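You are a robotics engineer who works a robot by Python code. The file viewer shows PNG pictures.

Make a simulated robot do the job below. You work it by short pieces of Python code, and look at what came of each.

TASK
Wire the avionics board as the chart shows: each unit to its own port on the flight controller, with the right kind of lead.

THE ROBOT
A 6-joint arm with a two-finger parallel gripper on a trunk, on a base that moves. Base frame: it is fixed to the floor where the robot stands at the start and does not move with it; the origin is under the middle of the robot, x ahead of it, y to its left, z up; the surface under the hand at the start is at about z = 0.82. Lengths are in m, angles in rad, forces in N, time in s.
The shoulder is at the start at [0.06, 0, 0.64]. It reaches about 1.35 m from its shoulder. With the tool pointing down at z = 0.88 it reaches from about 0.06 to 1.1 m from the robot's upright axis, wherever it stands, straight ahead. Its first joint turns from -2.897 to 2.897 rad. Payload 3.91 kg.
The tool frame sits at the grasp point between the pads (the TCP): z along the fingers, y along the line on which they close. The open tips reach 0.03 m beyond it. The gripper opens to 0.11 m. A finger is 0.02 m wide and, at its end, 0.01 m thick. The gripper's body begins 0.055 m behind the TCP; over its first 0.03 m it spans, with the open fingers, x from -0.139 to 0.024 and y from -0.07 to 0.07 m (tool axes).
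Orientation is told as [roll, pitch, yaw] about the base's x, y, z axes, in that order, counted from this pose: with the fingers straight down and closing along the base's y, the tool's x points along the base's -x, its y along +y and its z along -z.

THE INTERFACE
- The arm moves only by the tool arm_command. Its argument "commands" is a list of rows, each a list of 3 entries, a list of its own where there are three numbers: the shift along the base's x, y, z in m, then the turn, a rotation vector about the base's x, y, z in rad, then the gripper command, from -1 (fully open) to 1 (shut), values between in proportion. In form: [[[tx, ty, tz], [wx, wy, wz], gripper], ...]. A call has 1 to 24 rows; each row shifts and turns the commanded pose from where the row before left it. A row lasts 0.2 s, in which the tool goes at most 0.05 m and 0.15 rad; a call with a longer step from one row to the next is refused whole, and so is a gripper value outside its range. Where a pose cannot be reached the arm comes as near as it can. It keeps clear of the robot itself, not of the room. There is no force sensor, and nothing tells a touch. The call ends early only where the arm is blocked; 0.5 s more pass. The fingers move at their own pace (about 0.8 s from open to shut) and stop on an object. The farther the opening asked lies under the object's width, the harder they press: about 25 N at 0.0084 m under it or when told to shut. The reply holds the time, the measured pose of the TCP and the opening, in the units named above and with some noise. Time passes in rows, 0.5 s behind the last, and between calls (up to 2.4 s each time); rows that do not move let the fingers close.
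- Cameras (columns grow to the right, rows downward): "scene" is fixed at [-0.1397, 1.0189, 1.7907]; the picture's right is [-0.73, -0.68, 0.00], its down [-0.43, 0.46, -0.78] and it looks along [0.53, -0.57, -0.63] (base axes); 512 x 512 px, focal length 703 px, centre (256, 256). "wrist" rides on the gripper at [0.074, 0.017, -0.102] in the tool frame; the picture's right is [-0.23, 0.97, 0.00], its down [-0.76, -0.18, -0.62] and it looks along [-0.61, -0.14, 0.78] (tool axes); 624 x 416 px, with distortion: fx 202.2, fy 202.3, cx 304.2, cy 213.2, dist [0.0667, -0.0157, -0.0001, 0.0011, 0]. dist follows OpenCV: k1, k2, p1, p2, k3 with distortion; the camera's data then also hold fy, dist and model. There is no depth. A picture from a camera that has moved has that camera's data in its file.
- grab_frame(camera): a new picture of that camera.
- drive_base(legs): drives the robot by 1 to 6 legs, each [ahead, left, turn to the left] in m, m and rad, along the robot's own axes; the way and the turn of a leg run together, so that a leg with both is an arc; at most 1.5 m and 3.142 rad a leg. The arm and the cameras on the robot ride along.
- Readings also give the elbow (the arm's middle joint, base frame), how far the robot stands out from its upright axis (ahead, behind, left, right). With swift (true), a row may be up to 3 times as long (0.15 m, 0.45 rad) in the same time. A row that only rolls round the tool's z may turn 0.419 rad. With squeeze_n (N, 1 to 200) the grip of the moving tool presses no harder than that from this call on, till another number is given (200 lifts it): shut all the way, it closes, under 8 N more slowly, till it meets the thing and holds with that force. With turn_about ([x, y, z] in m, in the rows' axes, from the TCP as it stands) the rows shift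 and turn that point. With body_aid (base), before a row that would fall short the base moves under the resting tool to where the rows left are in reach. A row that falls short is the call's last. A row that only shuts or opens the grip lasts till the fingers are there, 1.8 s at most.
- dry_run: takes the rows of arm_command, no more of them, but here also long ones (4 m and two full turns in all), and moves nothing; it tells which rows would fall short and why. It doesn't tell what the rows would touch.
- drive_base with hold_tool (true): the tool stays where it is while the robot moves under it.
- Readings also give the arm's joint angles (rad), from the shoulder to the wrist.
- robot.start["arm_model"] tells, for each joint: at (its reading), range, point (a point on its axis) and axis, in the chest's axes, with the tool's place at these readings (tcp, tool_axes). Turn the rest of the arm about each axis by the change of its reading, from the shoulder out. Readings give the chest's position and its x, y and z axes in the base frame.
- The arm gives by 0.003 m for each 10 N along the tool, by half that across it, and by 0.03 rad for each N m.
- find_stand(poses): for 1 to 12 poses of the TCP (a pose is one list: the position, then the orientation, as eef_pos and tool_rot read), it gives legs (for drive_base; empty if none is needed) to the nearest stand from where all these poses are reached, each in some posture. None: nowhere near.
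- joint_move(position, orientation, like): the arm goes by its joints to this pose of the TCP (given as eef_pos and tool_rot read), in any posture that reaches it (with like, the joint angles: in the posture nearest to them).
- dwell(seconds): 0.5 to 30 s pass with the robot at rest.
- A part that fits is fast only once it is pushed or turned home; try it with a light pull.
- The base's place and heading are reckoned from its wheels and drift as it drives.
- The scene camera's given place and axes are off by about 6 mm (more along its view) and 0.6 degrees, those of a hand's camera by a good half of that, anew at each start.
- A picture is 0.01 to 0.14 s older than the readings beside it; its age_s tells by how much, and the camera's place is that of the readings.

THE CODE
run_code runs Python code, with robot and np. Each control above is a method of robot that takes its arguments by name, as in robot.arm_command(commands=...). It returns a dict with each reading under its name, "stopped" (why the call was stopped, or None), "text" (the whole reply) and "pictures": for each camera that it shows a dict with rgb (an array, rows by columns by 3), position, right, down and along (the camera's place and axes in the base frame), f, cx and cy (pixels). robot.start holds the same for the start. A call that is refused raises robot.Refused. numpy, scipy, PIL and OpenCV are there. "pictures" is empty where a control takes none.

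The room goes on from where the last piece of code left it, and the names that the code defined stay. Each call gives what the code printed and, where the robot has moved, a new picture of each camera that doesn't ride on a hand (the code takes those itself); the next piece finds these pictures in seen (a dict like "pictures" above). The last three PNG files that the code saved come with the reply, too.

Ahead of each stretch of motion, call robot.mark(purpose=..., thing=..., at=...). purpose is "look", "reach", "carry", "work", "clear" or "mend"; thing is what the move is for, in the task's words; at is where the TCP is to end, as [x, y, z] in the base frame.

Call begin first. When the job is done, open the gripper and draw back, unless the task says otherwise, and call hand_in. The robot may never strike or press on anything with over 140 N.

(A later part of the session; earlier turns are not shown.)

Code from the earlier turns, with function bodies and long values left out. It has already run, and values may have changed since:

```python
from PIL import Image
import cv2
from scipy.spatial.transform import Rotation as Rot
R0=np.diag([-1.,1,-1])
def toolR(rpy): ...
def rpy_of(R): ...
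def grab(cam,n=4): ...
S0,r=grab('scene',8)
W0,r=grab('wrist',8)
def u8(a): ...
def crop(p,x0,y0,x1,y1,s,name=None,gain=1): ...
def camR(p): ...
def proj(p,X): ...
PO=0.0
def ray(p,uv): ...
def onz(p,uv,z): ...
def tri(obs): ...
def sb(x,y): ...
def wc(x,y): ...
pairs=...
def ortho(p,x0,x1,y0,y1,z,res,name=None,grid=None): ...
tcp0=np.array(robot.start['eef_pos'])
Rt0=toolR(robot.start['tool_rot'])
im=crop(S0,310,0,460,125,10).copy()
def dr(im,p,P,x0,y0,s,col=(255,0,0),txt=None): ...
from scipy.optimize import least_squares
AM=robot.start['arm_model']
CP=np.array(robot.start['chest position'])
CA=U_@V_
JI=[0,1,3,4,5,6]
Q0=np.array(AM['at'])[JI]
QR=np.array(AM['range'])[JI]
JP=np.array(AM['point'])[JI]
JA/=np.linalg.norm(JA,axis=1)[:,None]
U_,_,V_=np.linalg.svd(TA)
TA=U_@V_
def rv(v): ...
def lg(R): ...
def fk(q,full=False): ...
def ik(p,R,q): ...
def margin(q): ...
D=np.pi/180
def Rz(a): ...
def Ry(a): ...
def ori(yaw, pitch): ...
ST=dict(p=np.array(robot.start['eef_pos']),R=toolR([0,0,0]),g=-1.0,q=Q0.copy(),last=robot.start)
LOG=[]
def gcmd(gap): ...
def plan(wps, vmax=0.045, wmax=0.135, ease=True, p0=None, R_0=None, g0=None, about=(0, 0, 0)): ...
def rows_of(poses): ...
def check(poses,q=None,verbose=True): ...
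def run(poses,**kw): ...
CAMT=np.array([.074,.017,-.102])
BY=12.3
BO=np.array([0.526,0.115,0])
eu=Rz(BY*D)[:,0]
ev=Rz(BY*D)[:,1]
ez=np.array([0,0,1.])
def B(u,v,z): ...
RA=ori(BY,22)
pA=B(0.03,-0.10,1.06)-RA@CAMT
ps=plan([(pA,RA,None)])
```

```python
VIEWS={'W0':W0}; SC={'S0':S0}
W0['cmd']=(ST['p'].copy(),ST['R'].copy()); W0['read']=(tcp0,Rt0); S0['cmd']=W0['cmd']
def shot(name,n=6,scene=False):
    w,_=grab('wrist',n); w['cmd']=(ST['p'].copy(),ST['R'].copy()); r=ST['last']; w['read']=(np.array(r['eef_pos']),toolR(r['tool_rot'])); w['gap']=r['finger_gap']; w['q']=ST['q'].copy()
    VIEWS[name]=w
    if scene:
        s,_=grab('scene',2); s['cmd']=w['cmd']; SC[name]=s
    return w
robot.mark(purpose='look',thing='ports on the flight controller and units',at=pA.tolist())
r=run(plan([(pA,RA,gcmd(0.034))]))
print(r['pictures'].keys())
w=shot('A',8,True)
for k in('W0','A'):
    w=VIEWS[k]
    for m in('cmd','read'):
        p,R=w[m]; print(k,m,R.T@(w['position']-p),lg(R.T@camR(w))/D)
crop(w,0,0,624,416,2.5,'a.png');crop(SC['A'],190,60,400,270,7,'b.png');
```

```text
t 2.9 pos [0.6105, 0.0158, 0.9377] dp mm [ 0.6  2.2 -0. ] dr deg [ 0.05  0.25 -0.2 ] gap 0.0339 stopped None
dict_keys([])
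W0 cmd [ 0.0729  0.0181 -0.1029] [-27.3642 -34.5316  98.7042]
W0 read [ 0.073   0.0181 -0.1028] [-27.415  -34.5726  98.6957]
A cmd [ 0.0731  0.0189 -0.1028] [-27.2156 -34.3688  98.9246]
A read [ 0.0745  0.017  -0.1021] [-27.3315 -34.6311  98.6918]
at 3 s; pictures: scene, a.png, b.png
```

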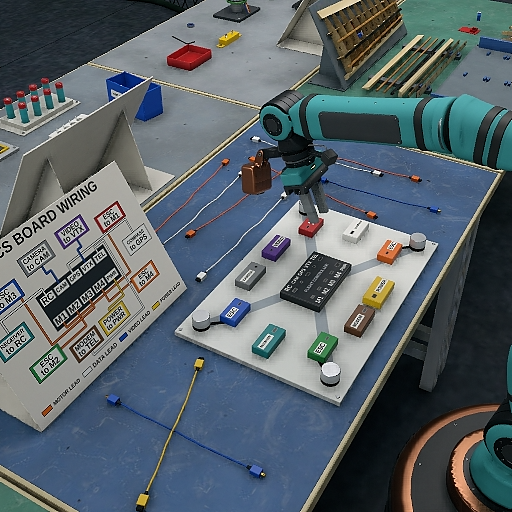

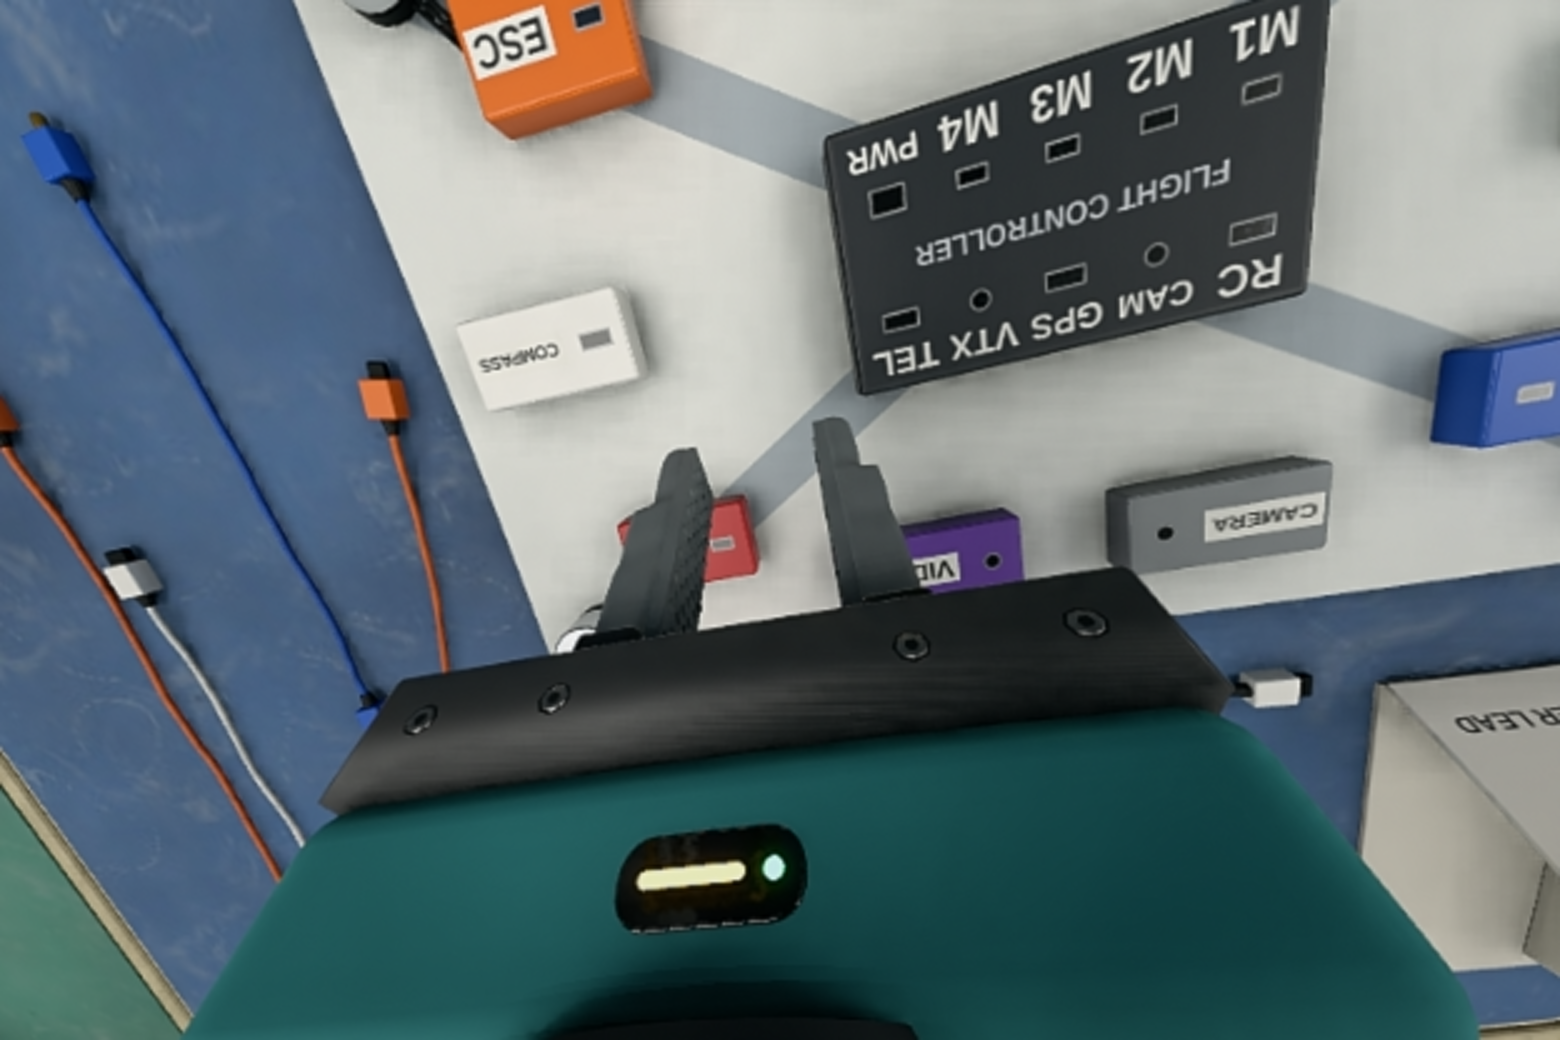

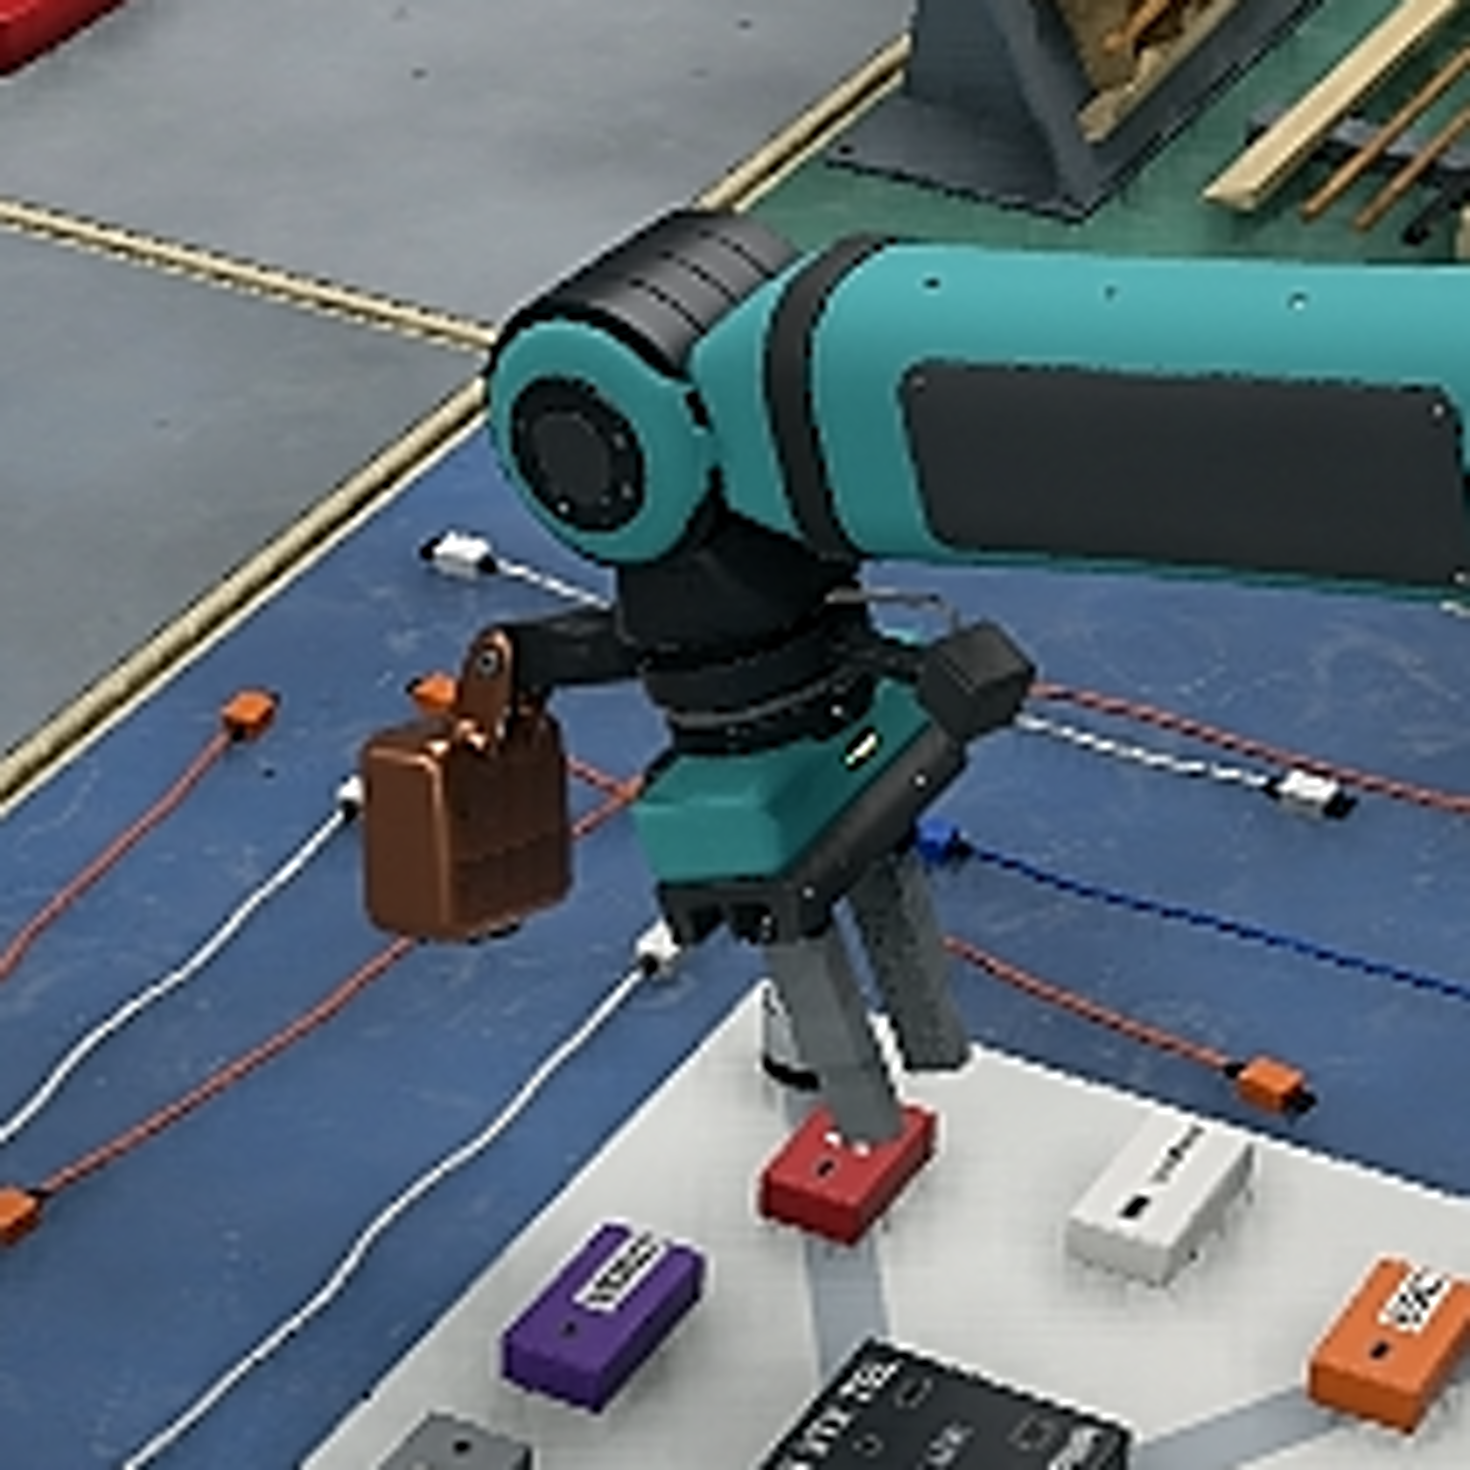

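```python
RB=ori(-12,14); pB=B(-0.085,0.10,1.06)-RB@CAMT
ps=plan([(pB,RB,None)]); check(ps)
robot.mark(purpose='look',thing='ports on the flight controller and units',at=pB.tolist())
r=run(ps)
w=shot('B',8,True)
for k in('W0','A','B'):
    w=VIEWS[k]
    for m in('cmd','read'):
        p,R=w[m]; print(k,m,R.T@(w['position']-p),lg(R.T@camR(w))/D)
    p,R=fk(w.get('q',Q0)); print(k,'fk',R.T@(w['position']-p),lg(R.T@camR(w))/D)
crop(w,0,0,624,416,2.5,'a.png');crop(SC['B'],190,110,400,320,7,'b.png');
```

```text
rows 6 limit margin 0.34 maxstep 0.15 err 0.0000 min|q5| 1.53 q [-0.34 -0.18  2.    0.13  1.53  0.53]
t 4.6 pos [0.4615, 0.1705, 0.9449] dp mm [-2.7  2.3  1.8] dr deg [-0.34 -0.01  0.17] gap 0.0339 stopped None
W0 cmd [ 0.0729  0.0181 -0.1029] [-27.3642 -34.5316  98.7042]
W0 read [ 0.073   0.0181 -0.1028] [-27.415  -34.5726  98.6957]
W0 fk [ 0.0701  0.0167 -0.1011] [-27.2984 -34.4674  98.7126]
A cmd [ 0.0731  0.0189 -0.1028] [-27.2156 -34.3688  98.9246]
A read [ 0.0745  0.017  -0.1021] [-27.3315 -34.6311  98.6918]
A fk [ 0.0695  0.0165 -0.1007] [-27.183  -34.3078  98.817 ]
B cmd [ 0.0772  0.0191 -0.102 ] [-27.2777 -34.6252  98.5176]
B read [ 0.0735  0.0169 -0.1013] [-27.4474 -34.2924  98.7405]
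B fk [ 0.0717  0.0184 -0.1007] [-27.2979 -34.3176  98.7622]
at 5 s; pictures: scene, a.png, b.png
```

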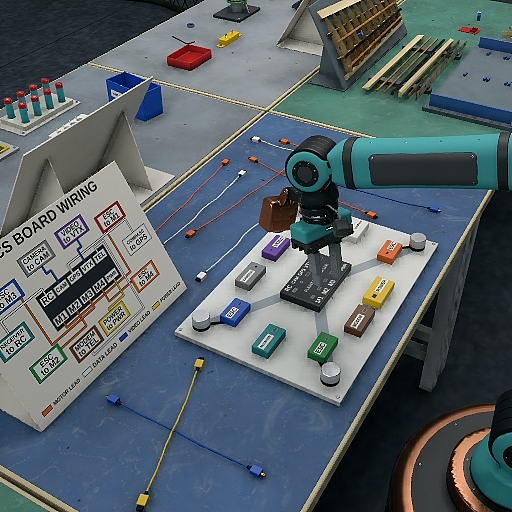

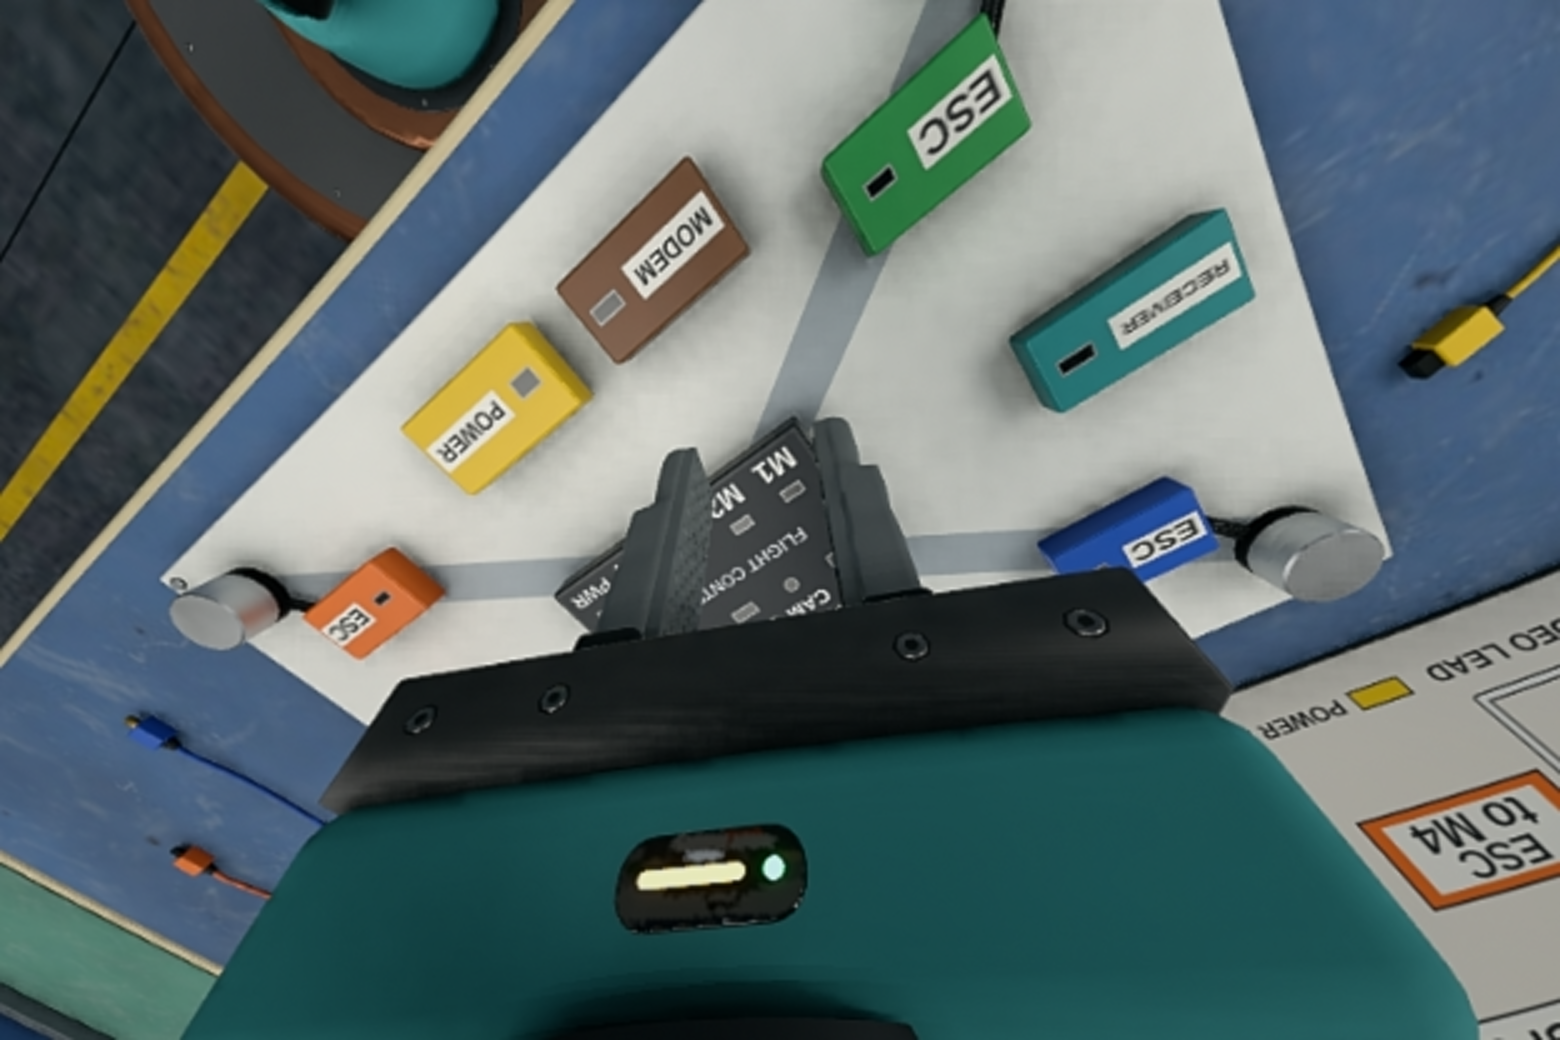

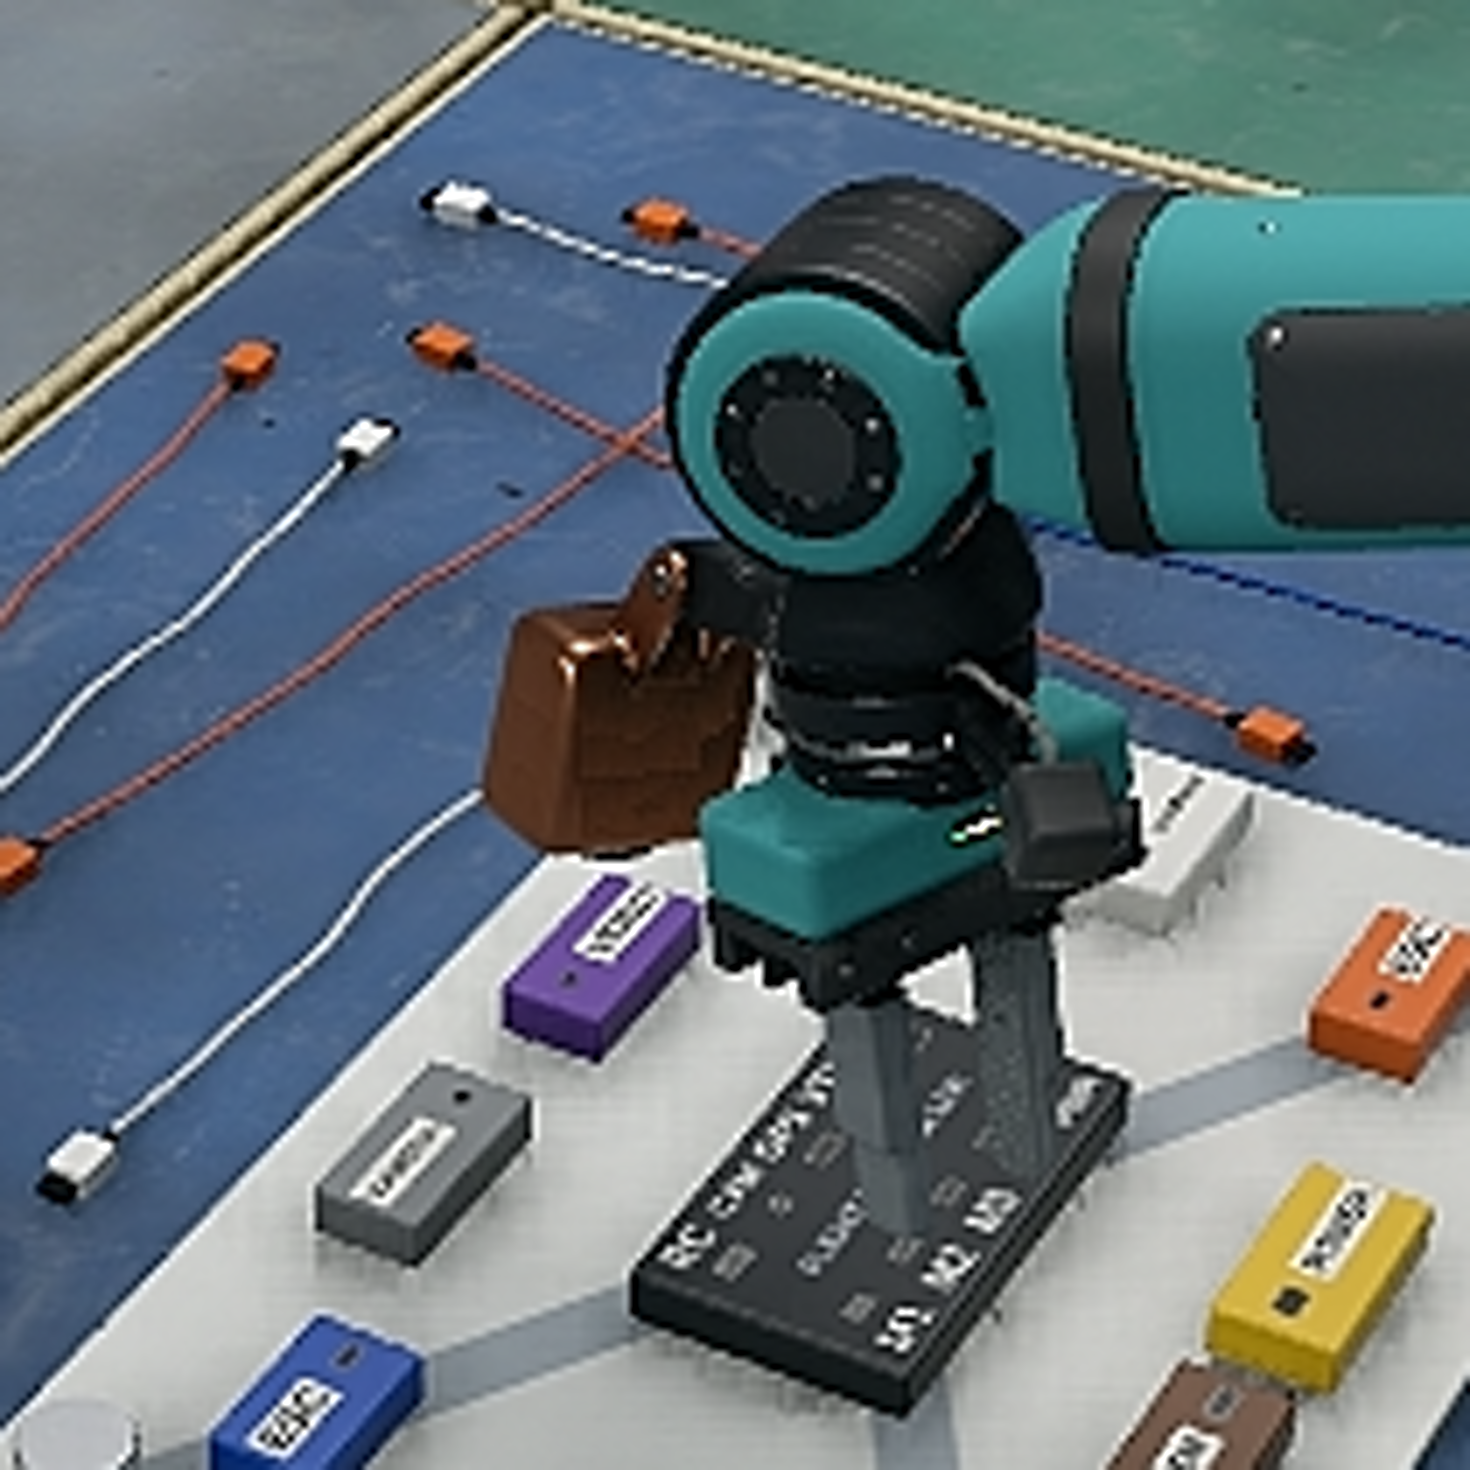

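```python
def patch(p,C,ex,ey,hx,hy,res):
    # picture of the plane through C; columns along ex, rows along ey
    a=np.arange(-round(hx/res),round(hx/res)+1)*res; b=np.arange(-round(hy/res),round(hy/res)+1)*res
    P=C+a[None,:,None]*ex+b[:,None,None]*ey
    uv=proj(p,P).astype(np.float32); c=(P-p['position'])@camR(p)
    bad=(c[...,2]<=0.01)|(np.hypot(c[...,0],c[...,1])>1.95*c[...,2]); uv[bad]=-10
    return cv2.remap(p['rgb'].astype(np.float32),uv[...,0],uv[...,1],cv2.INTER_CUBIC)
def wA(x,y): return np.array([(x+.5)/2.5-.5,(y+.5)/2.5-.5])
OBS={'A':{'oESC':wA(587,17),'PWR':wA(887,200),'M4':wA(972,175),'M3':wA(1062,148),'M2':wA(1159,119),'M1':wA(1261,89),'TEL':wA(901,319),'VTX':wA(981,299),'GPS':wA(1066,277),'CAM':wA(1156,254),'RC':wA(1253,230),'compass':wA(596,339),'rESC':wA(722,544),'video':wA(993,561),'camera':wA(1165,533),'bESC':wA(1535,391)},
'B':{'gESC':wA(880,182),'modem':wA(608,307),'power':wA(525,382),'receiver':wA(1077,358),'oESC':wA(382,597),'M1':wA(792,491),'M2':wA(742,524),'CAM':wA(792,584),'GPS':wA(746,611)},
'W0':{},'S0':{}}
ren={'orangeESC':'oESC','redESC':'rESC','blueESC':'bESC'}
for k,(a,b) in pairs.items():
    if k in('corner','wplug','oplug','bplug','oplug2'): continue
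    OBS['S0'][ren.get(k,k)]=a; OBS['W0'][ren.get(k,k)]=b
OBS['W0']['M2']=wc(922,8)
OBS['S0'].update({'M2':sb(745,541),'M1':sb(712,584),'gESC':sb(787,791),'modem':sb(973,653),'power':sb(1021,579),'receiver':sb(527,747)})
ALL=dict(VIEWS,S0=S0)
names=sorted(OBS['S0'])
for n in names:
    o=[(ALL[v],OBS[v][n]) for v in('W0','A','B') if n in OBS[v]]
    if len(o)>1: print(n,*tri(o))
def symc(p,uv,z,h=0.008,res=0.0002):
    C=onz(p,uv,z)
    for it in range(2):
        im=patch(p,C,-ev,-eu,h+.002,h*.8+.002,res); m=int(.002/res)
        t=im[m:-m,m:-m][::-1,::-1].copy()
        s=cv2.matchTemplate(im,t,cv2.TM_SQDIFF); j,i=np.unravel_index(s.argmin(),s.shape)
        j=np.clip(j,1,s.shape[0]-2);i=np.clip(i,1,s.shape[1]-2)
        di=.5*(s[j,i-1]-s[j,i+1])/(s[j,i-1]-2*s[j,i]+s[j,i+1]); dj=.5*(s[j-1,i]-s[j+1,i])/(s[j-1,i]-2*s[j,i]+s[j+1,i])
        C=C-ev*(i+di-m)*res/2-eu*(j+dj-m)*res/2
    return proj(p,C),patch(p,C,-ev,-eu,.01,.008,res)
tiles=[]
for v in('A','B','W0','S0'):
    row=[]
    for n in names:
        if n in OBS[v]:
            uv,im=symc(ALL[v],OBS[v][n],0.845,h=0.0055 if n in('CAM','VTX','camera','video') else .0072); d=uv-OBS[v][n]
            if np.abs(d).max()>.6: print(v,n,d)
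            OBS[v][n]=uv; im=u8(im).copy(); cv2.drawMarker(im,(50,40),(255,0,0),0,5,1)
        else: im=np.zeros((81,101,3),np.uint8)
        cv2.putText(im,n,(2,10),0,.35,(0,255,0),1); row.append(im)
    tiles+= [np.hstack(row[:10]),np.hstack(row[10:])]
Image.fromarray(np.vstack(tiles)).resize((1515,972),Image.LANCZOS).save('a.png')
```

```text
CAM [0.5381 0.1461 0.8423] [array([ 0.4, -1.3]), array([-0.6,  1.2]), array([0.1, 0.5])]
GPS [0.5441 0.1179 0.8418] [array([ 0.6, -1.4]), array([-0.9,  1.4]), array([0.2, 0.5])]
M1 [0.4921 0.1657 0.8431] [array([-0.1, -0.1]), array([0.1, 0. ])]
M2 [0.4992 0.1373 0.8426] [array([ 0.8, -2.1]), array([-1.2,  1.8]), array([0.3, 0.9])]
M3 [0.5061 0.1068 0.8472] [array([ 0.7, -0.5]), array([-1.1,  0.7])]
M4 [0.5123 0.0791 0.8474] [array([ 0.7, -0.6]), array([-1. ,  0.8])]
PWR [0.5177 0.0515 0.8446] [array([ 0.7, -0.7]), array([-1.,  1.])]
RC [0.5326 0.1704 0.8483] [array([ 0.3, -0.1]), array([-0.6,  0.1])]
TEL [0.5568 0.0597 0.8466] [array([ 0.7, -0.8]), array([-1.,  1.])]
VTX [0.5508 0.087  0.8488] [array([ 0.7, -0.6]), array([-1.1,  0.8])]
bESC [0.5849 0.2675 0.852 ] [array([-0.6, -0.3]), array([1.3, 0.7])]
camera [0.6298 0.1496 0.8751] [array([ 0.4, -0.1]), array([-0.8,  0. ])]
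compass [ 0.5631 -0.0611  0.8439] [array([ 0.2, -0.8]), array([-0.5,  1.2])]
oESC [ 0.4629 -0.0524  0.8427] [array([ 0.1, -1.5]), array([0.3, 1.8]), array([0. , 0.6])]
rESC [ 0.6509 -0.0116  0.8404] [array([ 0. , -0.7]), array([-0.2,  1.1])]
video [0.6567 0.11   0.8369] [array([ 0.3, -0.8]), array([-0.4,  1.2])]
A bESC [-0.5672  0.6381]
at 5 s; pictures: a.png
```

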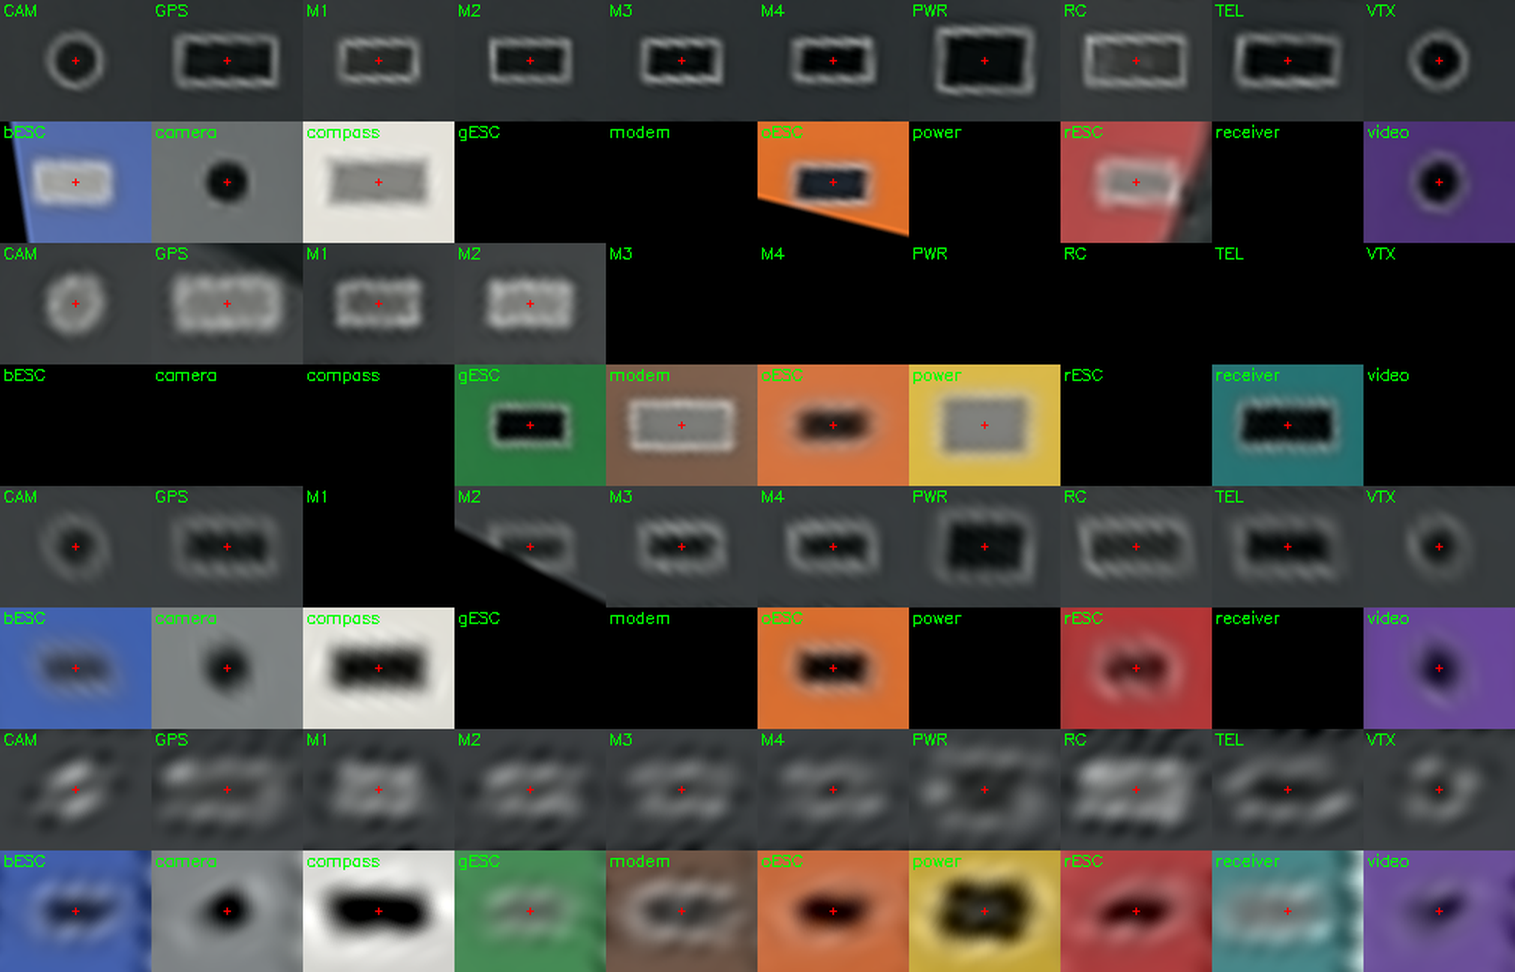

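```python
r=robot.dry_run(commands=[[[0,0,0],[0,0,0],ST['g']]]); print({k:v for k,v in r.items() if k!='pictures'})
print(VIEWS['B']['position'],VIEWS['B']['spread'],ST['p'])
for i in range(3):
    p=robot.grab_frame(camera='wrist')['pictures']['wrist']; print(p['position'],p['along'],p['age_s'])
for i in range(2):
    r=robot.dwell(seconds=0.5); print({k:v for k,v in r.items() if k not in('pictures','text')})
    p=robot.grab_frame(camera='wrist')['pictures']['wrist']; print(p['position'],p['along'],p['age_s'])
ST['last']=r
w=shot('B2',8)
a=cv2.cvtColor(VIEWS['B']['rgb'],cv2.COLOR_RGB2GRAY);b=cv2.cvtColor(w['rgb'],cv2.COLOR_RGB2GRAY)
print(cv2.phaseCorrelate(a[20:160,140:520].copy(),b[20:160,140:520].copy()))
for n in OBS['B']: print(n,symc(w,OBS['B'][n],.845,.0072)[0]-OBS['B'][n])
```

```text
{'stopped': None, 'text': 'every row is in reach', 'every row is in reach': ''}
[0.4191 0.1973 1.0608] [0. 0. 0.] [0.4642 0.1682 0.9431]
[0.4191 0.1973 1.0608] [ 0.3614 -0.2225 -0.9055] 0.043
[0.4191 0.1973 1.0608] [ 0.3614 -0.2225 -0.9055] 0.043
[0.4191 0.1973 1.0608] [ 0.3614 -0.2225 -0.9055] 0.043
{'stopped': None, 'clock': 5.1, 'eef_pos': [0.4615, 0.1704, 0.9451], 'tool_rot': [-0.001, 0.246, -0.206], 'finger_gap': 0.0339, 'joint angles': [-0.342, -0.19, 0.0, 2.002, 0.126, 1.541, 0.532], 'elbow': [-0.003, -0.0226, 1.2332], 'robot x, y, heading': [-0.0012, -0.0018, -0.001], 'stands out': [0.621, 0.305, 0.305, 0.305], 'chest position': [0.0614, 0.0, 0.6393], 'chest axes': [[1.0, 0.0001, -0.002], [-0.0001, 1.0, -0.0004], [0.002, 0.0004, 1.0]]}
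[0.4188 0.1971 1.0628] [ 0.3611 -0.2229 -0.9056] 0.018
{'stopped': None, 'clock': 5.6, 'eef_pos': [0.4616, 0.1704, 0.9452], 'tool_rot': [-0.001, 0.246, -0.206], 'finger_gap': 0.0339, 'joint angles': [-0.342, -0.19, 0.0, 2.002, 0.126, 1.541, 0.531], 'elbow': [-0.003, -0.0226, 1.2332], 'robot x, y, heading': [-0.0012, -0.0018, -0.001], 'stands out': [0.621, 0.305, 0.305, 0.305], 'chest position': [0.0614, 0.0, 0.6393], 'chest axes': [[1.0, 0.0, -0.002], [0.0, 1.0, -0.0004], [0.002, 0.0004, 1.0]]}
[0.4188 0.1971 1.0629] [ 0.3611 -0.2227 -0.9056] 0.027
((-0.5549896225234647, 0.36021345272685323), 1.008631219052606)
gESC [-0.5561  0.5552]
modem [-0.167   0.2199]
power [-0.2347  0.1947]
receiver [-0.8054  0.2202]
oESC [-0.5136  0.3595]
M1 [-0.2891  0.1352]
M2 [-0.263   0.1253]
CAM [-0.4167  0.1191]
GPS [-0.169   0.0851]
at 6 s; pictures: scene
```

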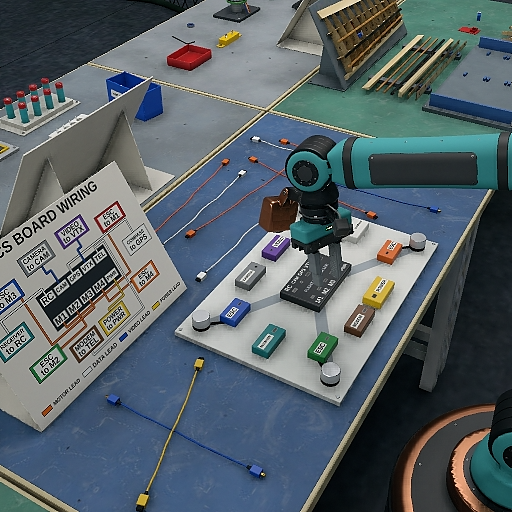

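```python
VIEWS['B']=VIEWS.pop('B2')
for n in OBS['B']: OBS['B'][n]=symc(VIEWS['B'],OBS['B'][n],.845,.0055 if n=='CAM' else .0072)[0]
ALL=dict(VIEWS,S0=S0)
# label centres as further points
lab={'A':{'LoESC':wA(510,42),'Lcamera':wA(1267,517)},'B':{'LgESC':wA(960,112),'Lmodem':wA(673,245),'Lpower':wA(470,432),'Lreceiver':wA(1176,296),'LoESC':wA(347,626),'LbESC':wA(1164,540)},
'W0':{'LoESC':wc(459,79),'Lcamera':wc(977,281),'LbESC':wc(1237,116),'LrESC':wc(551,423),'Lvideo':wc(728,389)},
'S0':{'LoESC':sb(1110,328),'Lcamera':sb(386,481),'LbESC':sb(309,665),'LrESC':sb(718,201),'Lvideo':sb(542,309),'LgESC':sb(751,843),'Lmodem':sb(935,704),'Lpower':sb(1054,527),'Lreceiver':sb(476,806)}}
def labc(p,uv,z,res=.0002):
    C=onz(p,uv,z)
    for it in range(2):
        im=patch(p,C,-ev,-eu,.024,.012,res); m=(im.min(2)>0.72*np.percentile(im.min(2)[35:85,60:180],80)).astype(np.uint8)
        m=cv2.morphologyEx(m,cv2.MORPH_CLOSE,np.ones((1,1),np.uint8))
        n,l,st,_=cv2.connectedComponentsWithStats(m); ids=[i for i in range(1,n) if st[i,0]>0 and st[i,1]>0 and st[i,0]+st[i,2]<m.shape[1] and st[i,1]+st[i,3]<m.shape[0] and st[i,4]>300]
        if not ids: return None,im
        pts=np.argwhere(np.isin(l,ids))[:,::-1]; x0,x1=np.percentile(pts[:,0],[1.5,98.5]);y0,y1=np.percentile(pts[:,1],[3,97])
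        C=C-ev*((x0+x1)/2-120)*res-eu*((y0+y1)/2-60)*res
    return proj(p,C),patch(p,C,-ev,-eu,.024,.012,res)
tl=[]
for v in lab:
    for n,uv in lab[v].items():
        u2,im=labc(ALL[v],uv,.845); im=u8(im).copy(); cv2.drawMarker(im,(120,60),(255,0,0),0,200,1); cv2.putText(im,v+n,(2,10),0,.4,(0,255,0),1); tl.append(im)
        print(v,n,None if u2 is None else (u2-uv).round(2))
        if u2 is not None and np.abs(u2-uv).max()<.8: OBS[v][n]=u2
while len(tl)%6: tl.append(tl[0]*0)
Image.fromarray(np.vstack([np.hstack(tl[i:i+6]) for i in range(0,len(tl),6)])).save('a.png')
crop(VIEWS['A'],240,155,380,265,10,'b.png',1.7);
```

```text
A LoESC [-0.34  0.44]
A Lcamera [-1.57 -0.04]
B LgESC [-1.38  1.55]
B Lmodem [-0.89  1.18]
B Lpower [-0.58  0.52]
B Lreceiver [-2.46  1.07]
B LoESC None
B LbESC [-1.   -0.02]
W0 LoESC [-0.3  -0.59]
W0 Lcamera [-0.14  0.06]
W0 LbESC None
W0 LrESC [ 0.06 -0.17]
W0 Lvideo [-0.01 -0.14]
S0 LoESC None
S0 Lcamera [ 0.3  -0.32]
S0 LbESC [ 0.07 -0.47]
S0 LrESC None
S0 Lvideo [-0.38  0.41]
S0 LgESC [ 0.02 -0.47]
S0 Lmodem [0.42 0.08]
S0 Lpower None
S0 Lreceiver [0.42 0.18]
at 6 s; pictures: a.png, b.png
```

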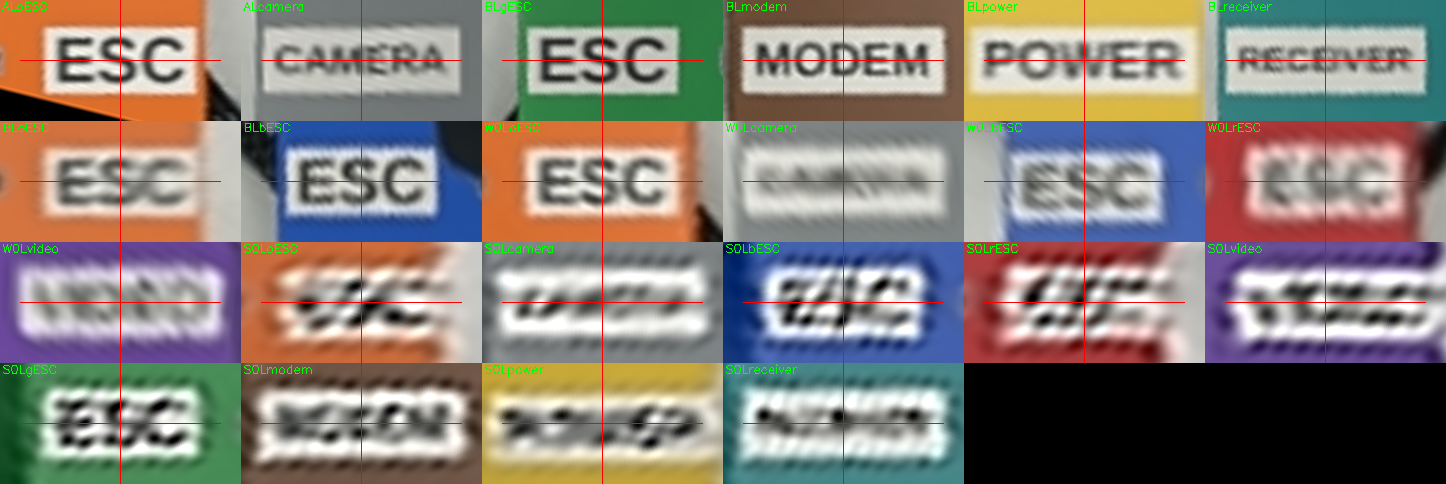

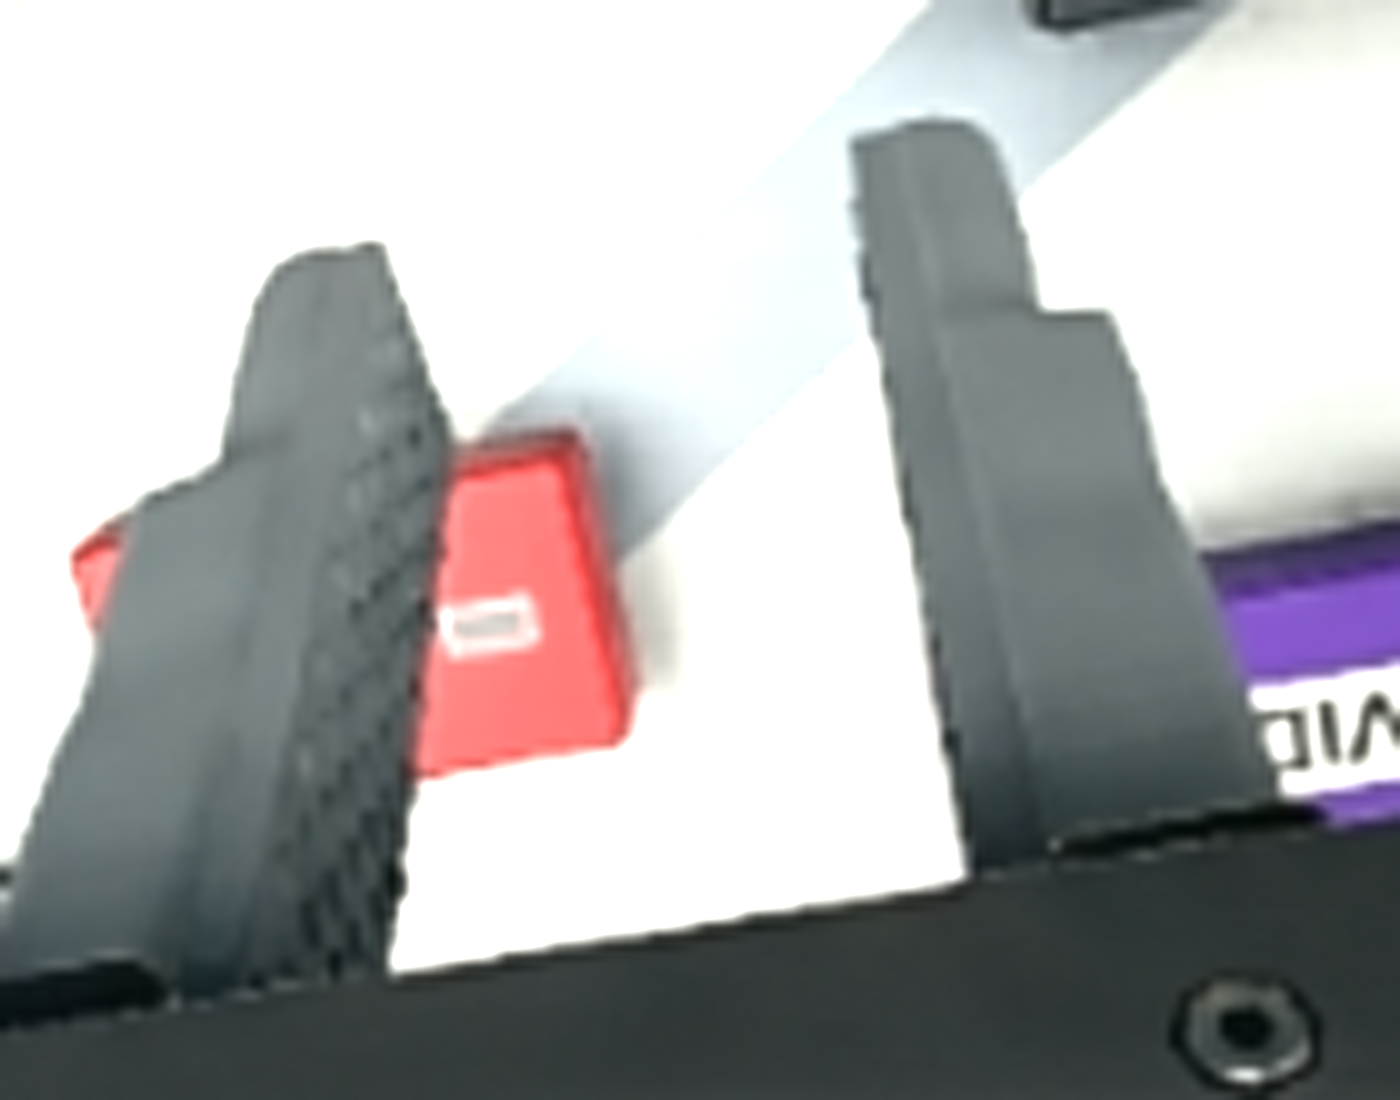

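```python
for v in('A','B'):
    for n,uv in lab[v].items():
        u2,_=labc(ALL[v],uv,.845)
        if u2 is not None: OBS[v][n]=u2
for n in list(OBS['S0']):
    if n[0]=='L' and n not in('LbESC','LgESC','Lmodem','Lreceiver','Lcamera'): OBS['S0'].pop(n)
OBS['W0'].pop('M2',None); OBS['A'].pop('rESC',None); OBS['A'].pop('bESC',None)
def cc(x,y,x0,y0,s): return np.array([x0+(x+.5)/s-.5,y0+(y+.5)/s-.5])
FING=[(1,.0339/2,cc(850,137,240,155,10)),(1,-.0339/2,cc(384,243,240,155,10)),(-1,-.0339/2,cc(452,432,240,155,10)),
(1,-.055,cc(403,232,130,130,4)),(-1,-.055,cc(445,308,130,130,4)),(1,.055,cc(997,110,130,130,4)),(-1,.055,cc(994,190,130,130,4))]
BOLT=[wA(420,719),wA(554,698),wA(911,645),wA(1087,622)]
RCN=rv(np.array([-27.35,-34.5,98.72])*D); 
INTR={k:W0[k] for k in('f','fy','cx','cy','dist')}
def mkcam(pos,R,base=None,rgb=None):
    d=dict(INTR) if base is None else {k:base[k] for k in('f','cx','cy')}
    d.update(position=np.array(pos),right=R[:,0],down=R[:,1],along=R[:,2])
    if rgb is not None: d['rgb']=rgb
    return d
FC={'RC':(1,2),'CAM':(1,1),'GPS':(1,0),'VTX':(1,-1),'TEL':(1,-2),'M1':(-1,2),'M2':(-1,1),'M3':(-1,0),'M4':(-1,-1),'PWR':(-1,-2)}
PO=0.5
def toolobs(w):
    R1=camR(w)@RCN.T; p1=w['position']-R1@CAMT; p2,R2=w['read']
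    return p1,R1,p2,R2
def BA(vs,x0=None,verbose=True):
    pn=sorted({n for v in vs+['S0'] for n in OBS[v] if n not in FC and sum(n in OBS[u] for u in vs+['S0'])>0})
    init={n:(PT[n] if n in PT else onz(ALL[[v for v in vs+['S0'] if n in OBS[v]][-1]],OBS[[v for v in vs+['S0'] if n in OBS[v]][-1]][n],.843)) for n in pn}
    def unpack(x):
        he=x[:6];sc=x[6:12];b=x[12:20];f=x[20:26];i=26;poses={}
        for v in vs:
            p1,R1,p2,R2=toolobs(ALL[v]); poses[v]=(p2+x[i:i+3],rv(x[i+3:i+6])@R2); i+=6
        pts={}
        for n in pn: pts[n]=init[n]+x[i:i+3]; i+=3
        Rb=Rz(BY*D+b[3]); 
        for n,(a,c) in FC.items(): pts[n]=np.array([.526+b[0],.115+b[1],.843+b[2]])+Rb@[a*(.0205+b[4]),c*(.029+b[5]),0]
        return CAMT+he[:3],rv(he[3:])@RCN,mkcam(S0['position']+sc[:3],rv(sc[3:])@camR(S0),S0),poses,pts
    def res(x,det=False):
        ct,cR,sc,poses,pts=unpack(x);r=[];f=x[20:26];d={}
        r+=[x[:3]/.0035,x[3:6]/(.35*D),x[6:9]/.007,x[9:12]/(.6*D),x[18:20],[f[0]/.0005,f[1]/.0005]]
        for v in vs:
            p,R=poses[v];p1,R1,p2,R2=toolobs(ALL[v])
            r+=[(p-p1)/.0012,lg(R@R1.T)/.002,(p-p2)/.001,lg(R@R2.T)/.003]
            c=mkcam(p+R@ct,R@cR); ns=list(OBS[v]); e=proj(c,np.array([pts[n] for n in ns]))-np.array([OBS[v][n] for n in ns]); r.append(e.ravel()/.12); d[v]=e
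        ns=list(OBS['S0']); e=proj(sc,np.array([pts[n] for n in ns]))-np.array([OBS['S0'][n] for n in ns]); r.append(e.ravel()/.2); d['S0']=e
        c=mkcam(ct,cR); e=proj(c,np.array([[a*(.01+f[0]),y,.03+f[1]] for a,y,_ in FING]))-np.array([u for _,_,u in FING]); r.append(e.ravel()/.35); d['fing']=e
        bx,bz,b1,b2=.024+f[2],-.066+f[3],.02+f[4],.045+f[5]
        e=proj(c,np.array([[bx,y,bz] for y in(-b2,-b1,b1,b2)]))-np.array(BOLT); r.append(e.ravel()/.4); d['bolt']=e; r.append([f[2]/.002])
        r.append([(pts[n][2]-pts['RC'][2])/.0002 for n in pn if n[0]!='_'])
        return d if det else np.concatenate([np.ravel(a) for a in r])
    x=np.zeros(26+6*len(vs)+3*len(pn)); s=least_squares(res,x,x_scale=1e-3,loss='soft_l1',f_scale=2); x=s.x
    sd=np.sqrt(np.diag(np.linalg.pinv(s.jac.T@s.jac)))
    if verbose:
        print('cost',s.cost,'he',x[:3]*1e3,x[3:6]/D,'sd',sd[:3]*1e3,sd[3:6]/D);print('scene',x[6:9]*1e3,x[9:12]/D);print('board',x[12:18]*1e3,sd[12:18]*1e3,'f',x[20:26]*1e3)
        for k,e in res(x,True).items(): print(k,'rms',np.sqrt((e**2).mean()).round(3),'max',np.abs(e).max().round(2))
    return unpack(x),x
PT={}
(CT,CR,SCAM,POSES,PTS),x=BA(['W0','A','B'])
for v,(p,R) in POSES.items():
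    p1,R1,p2,R2=toolobs(ALL[v]); print(v,'vs cam',(p-p1)*1e3,lg(R@R1.T)/D,'vs read',(p-p2)*1e3,lg(R@R2.T)/D,'vs cmd',(p-ALL[v]['cmd'][0])*1e3)
BY2=BY+x[15]/D; O2=PTS['GPS']/2+PTS['M3']/2; print(BY2,O2)
for n in names: print(n,(Rz(BY2*D).T@(PTS[n]-O2)*1e3).round(2))
```

```text
cost 40.98045252785771 he [ 3.1     0.1465 -1.4813] [-0.2846 -0.287  -0.1912] sd [0.3516 0.2619 0.6049] [0.066  0.1052 0.0974]
scene [ 3.6368 -5.793  -7.214 ] [-0.1225 -0.3203 -0.1799]
board [-2.4608 -0.023   2.8074  2.0127 -0.4177  0.0986] [0.5957 0.5318 1.0401 1.8384 0.055  0.0746] f [-1.0771 -0.0658 -1.5317  3.9844  4.5163 -0.1584]
W0 rms 0.054 max 0.16
A rms 0.047 max 0.11
B rms 0.033 max 0.11
S0 rms 0.116 max 0.59
fing rms 0.71 max 2.07
bolt rms 0.092 max 0.17
W0 vs cam [-1.3046 -0.662  -0.6226] [ 0.0141  0.0876 -0.0141] vs read [-0.1538  0.4163  0.3179] [-0.0024  0.0027 -0.0082] vs cmd [-0.1538  0.4163  0.3179]
A vs cam [ 0.8998 -0.1841  0.1504] [ 0.0289 -0.0313  0.0118] vs read [ 0.6355 -0.4771  0.4646] [-0.0531 -0.1115  0.0317] vs cmd [1.1957 1.7698 0.4582]
B vs cam [-0.063   0.3925 -0.7215] [0.0523 0.0089 0.0427] vs read [-0.272   0.4806  0.1589] [-0.0672 -0.0704  0.0063] vs cmd [-2.8816  2.7102  2.2313]
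12.415319671850815 [0.5235 0.115  0.8458]
CAM [20.08 29.1   0.  ]
GPS [20.08 -0.    0.  ]
M1 [-20.08  58.2    0.  ]
M2 [-20.08  29.1    0.  ]
M3 [-20.08   0.     0.  ]
M4 [-20.08 -29.1    0.  ]
PWR [-20.08 -58.2    0.  ]
RC [20.08 58.2   0.  ]
TEL [ 20.08 -58.2    0.  ]
VTX [ 20.08 -29.1    0.  ]
bESC [ 95.38 148.61  -0.06]
camera [125.47  33.09   0.02]
compass [   0.04 -178.6     0.02]
gESC [-95.46 148.47  -0.01]
modem [-125.47   43.11   -0.02]
oESC [ -95.2  -148.66   -0.04]
power [-125.53   -5.6     0.01]
rESC [  95.4  -148.45   -0.03]
receiver [ -0.25 178.46   0.26]
video [125.44 -33.15   0.02]
at 6 s; pictures: none, as the robot has not moved
```

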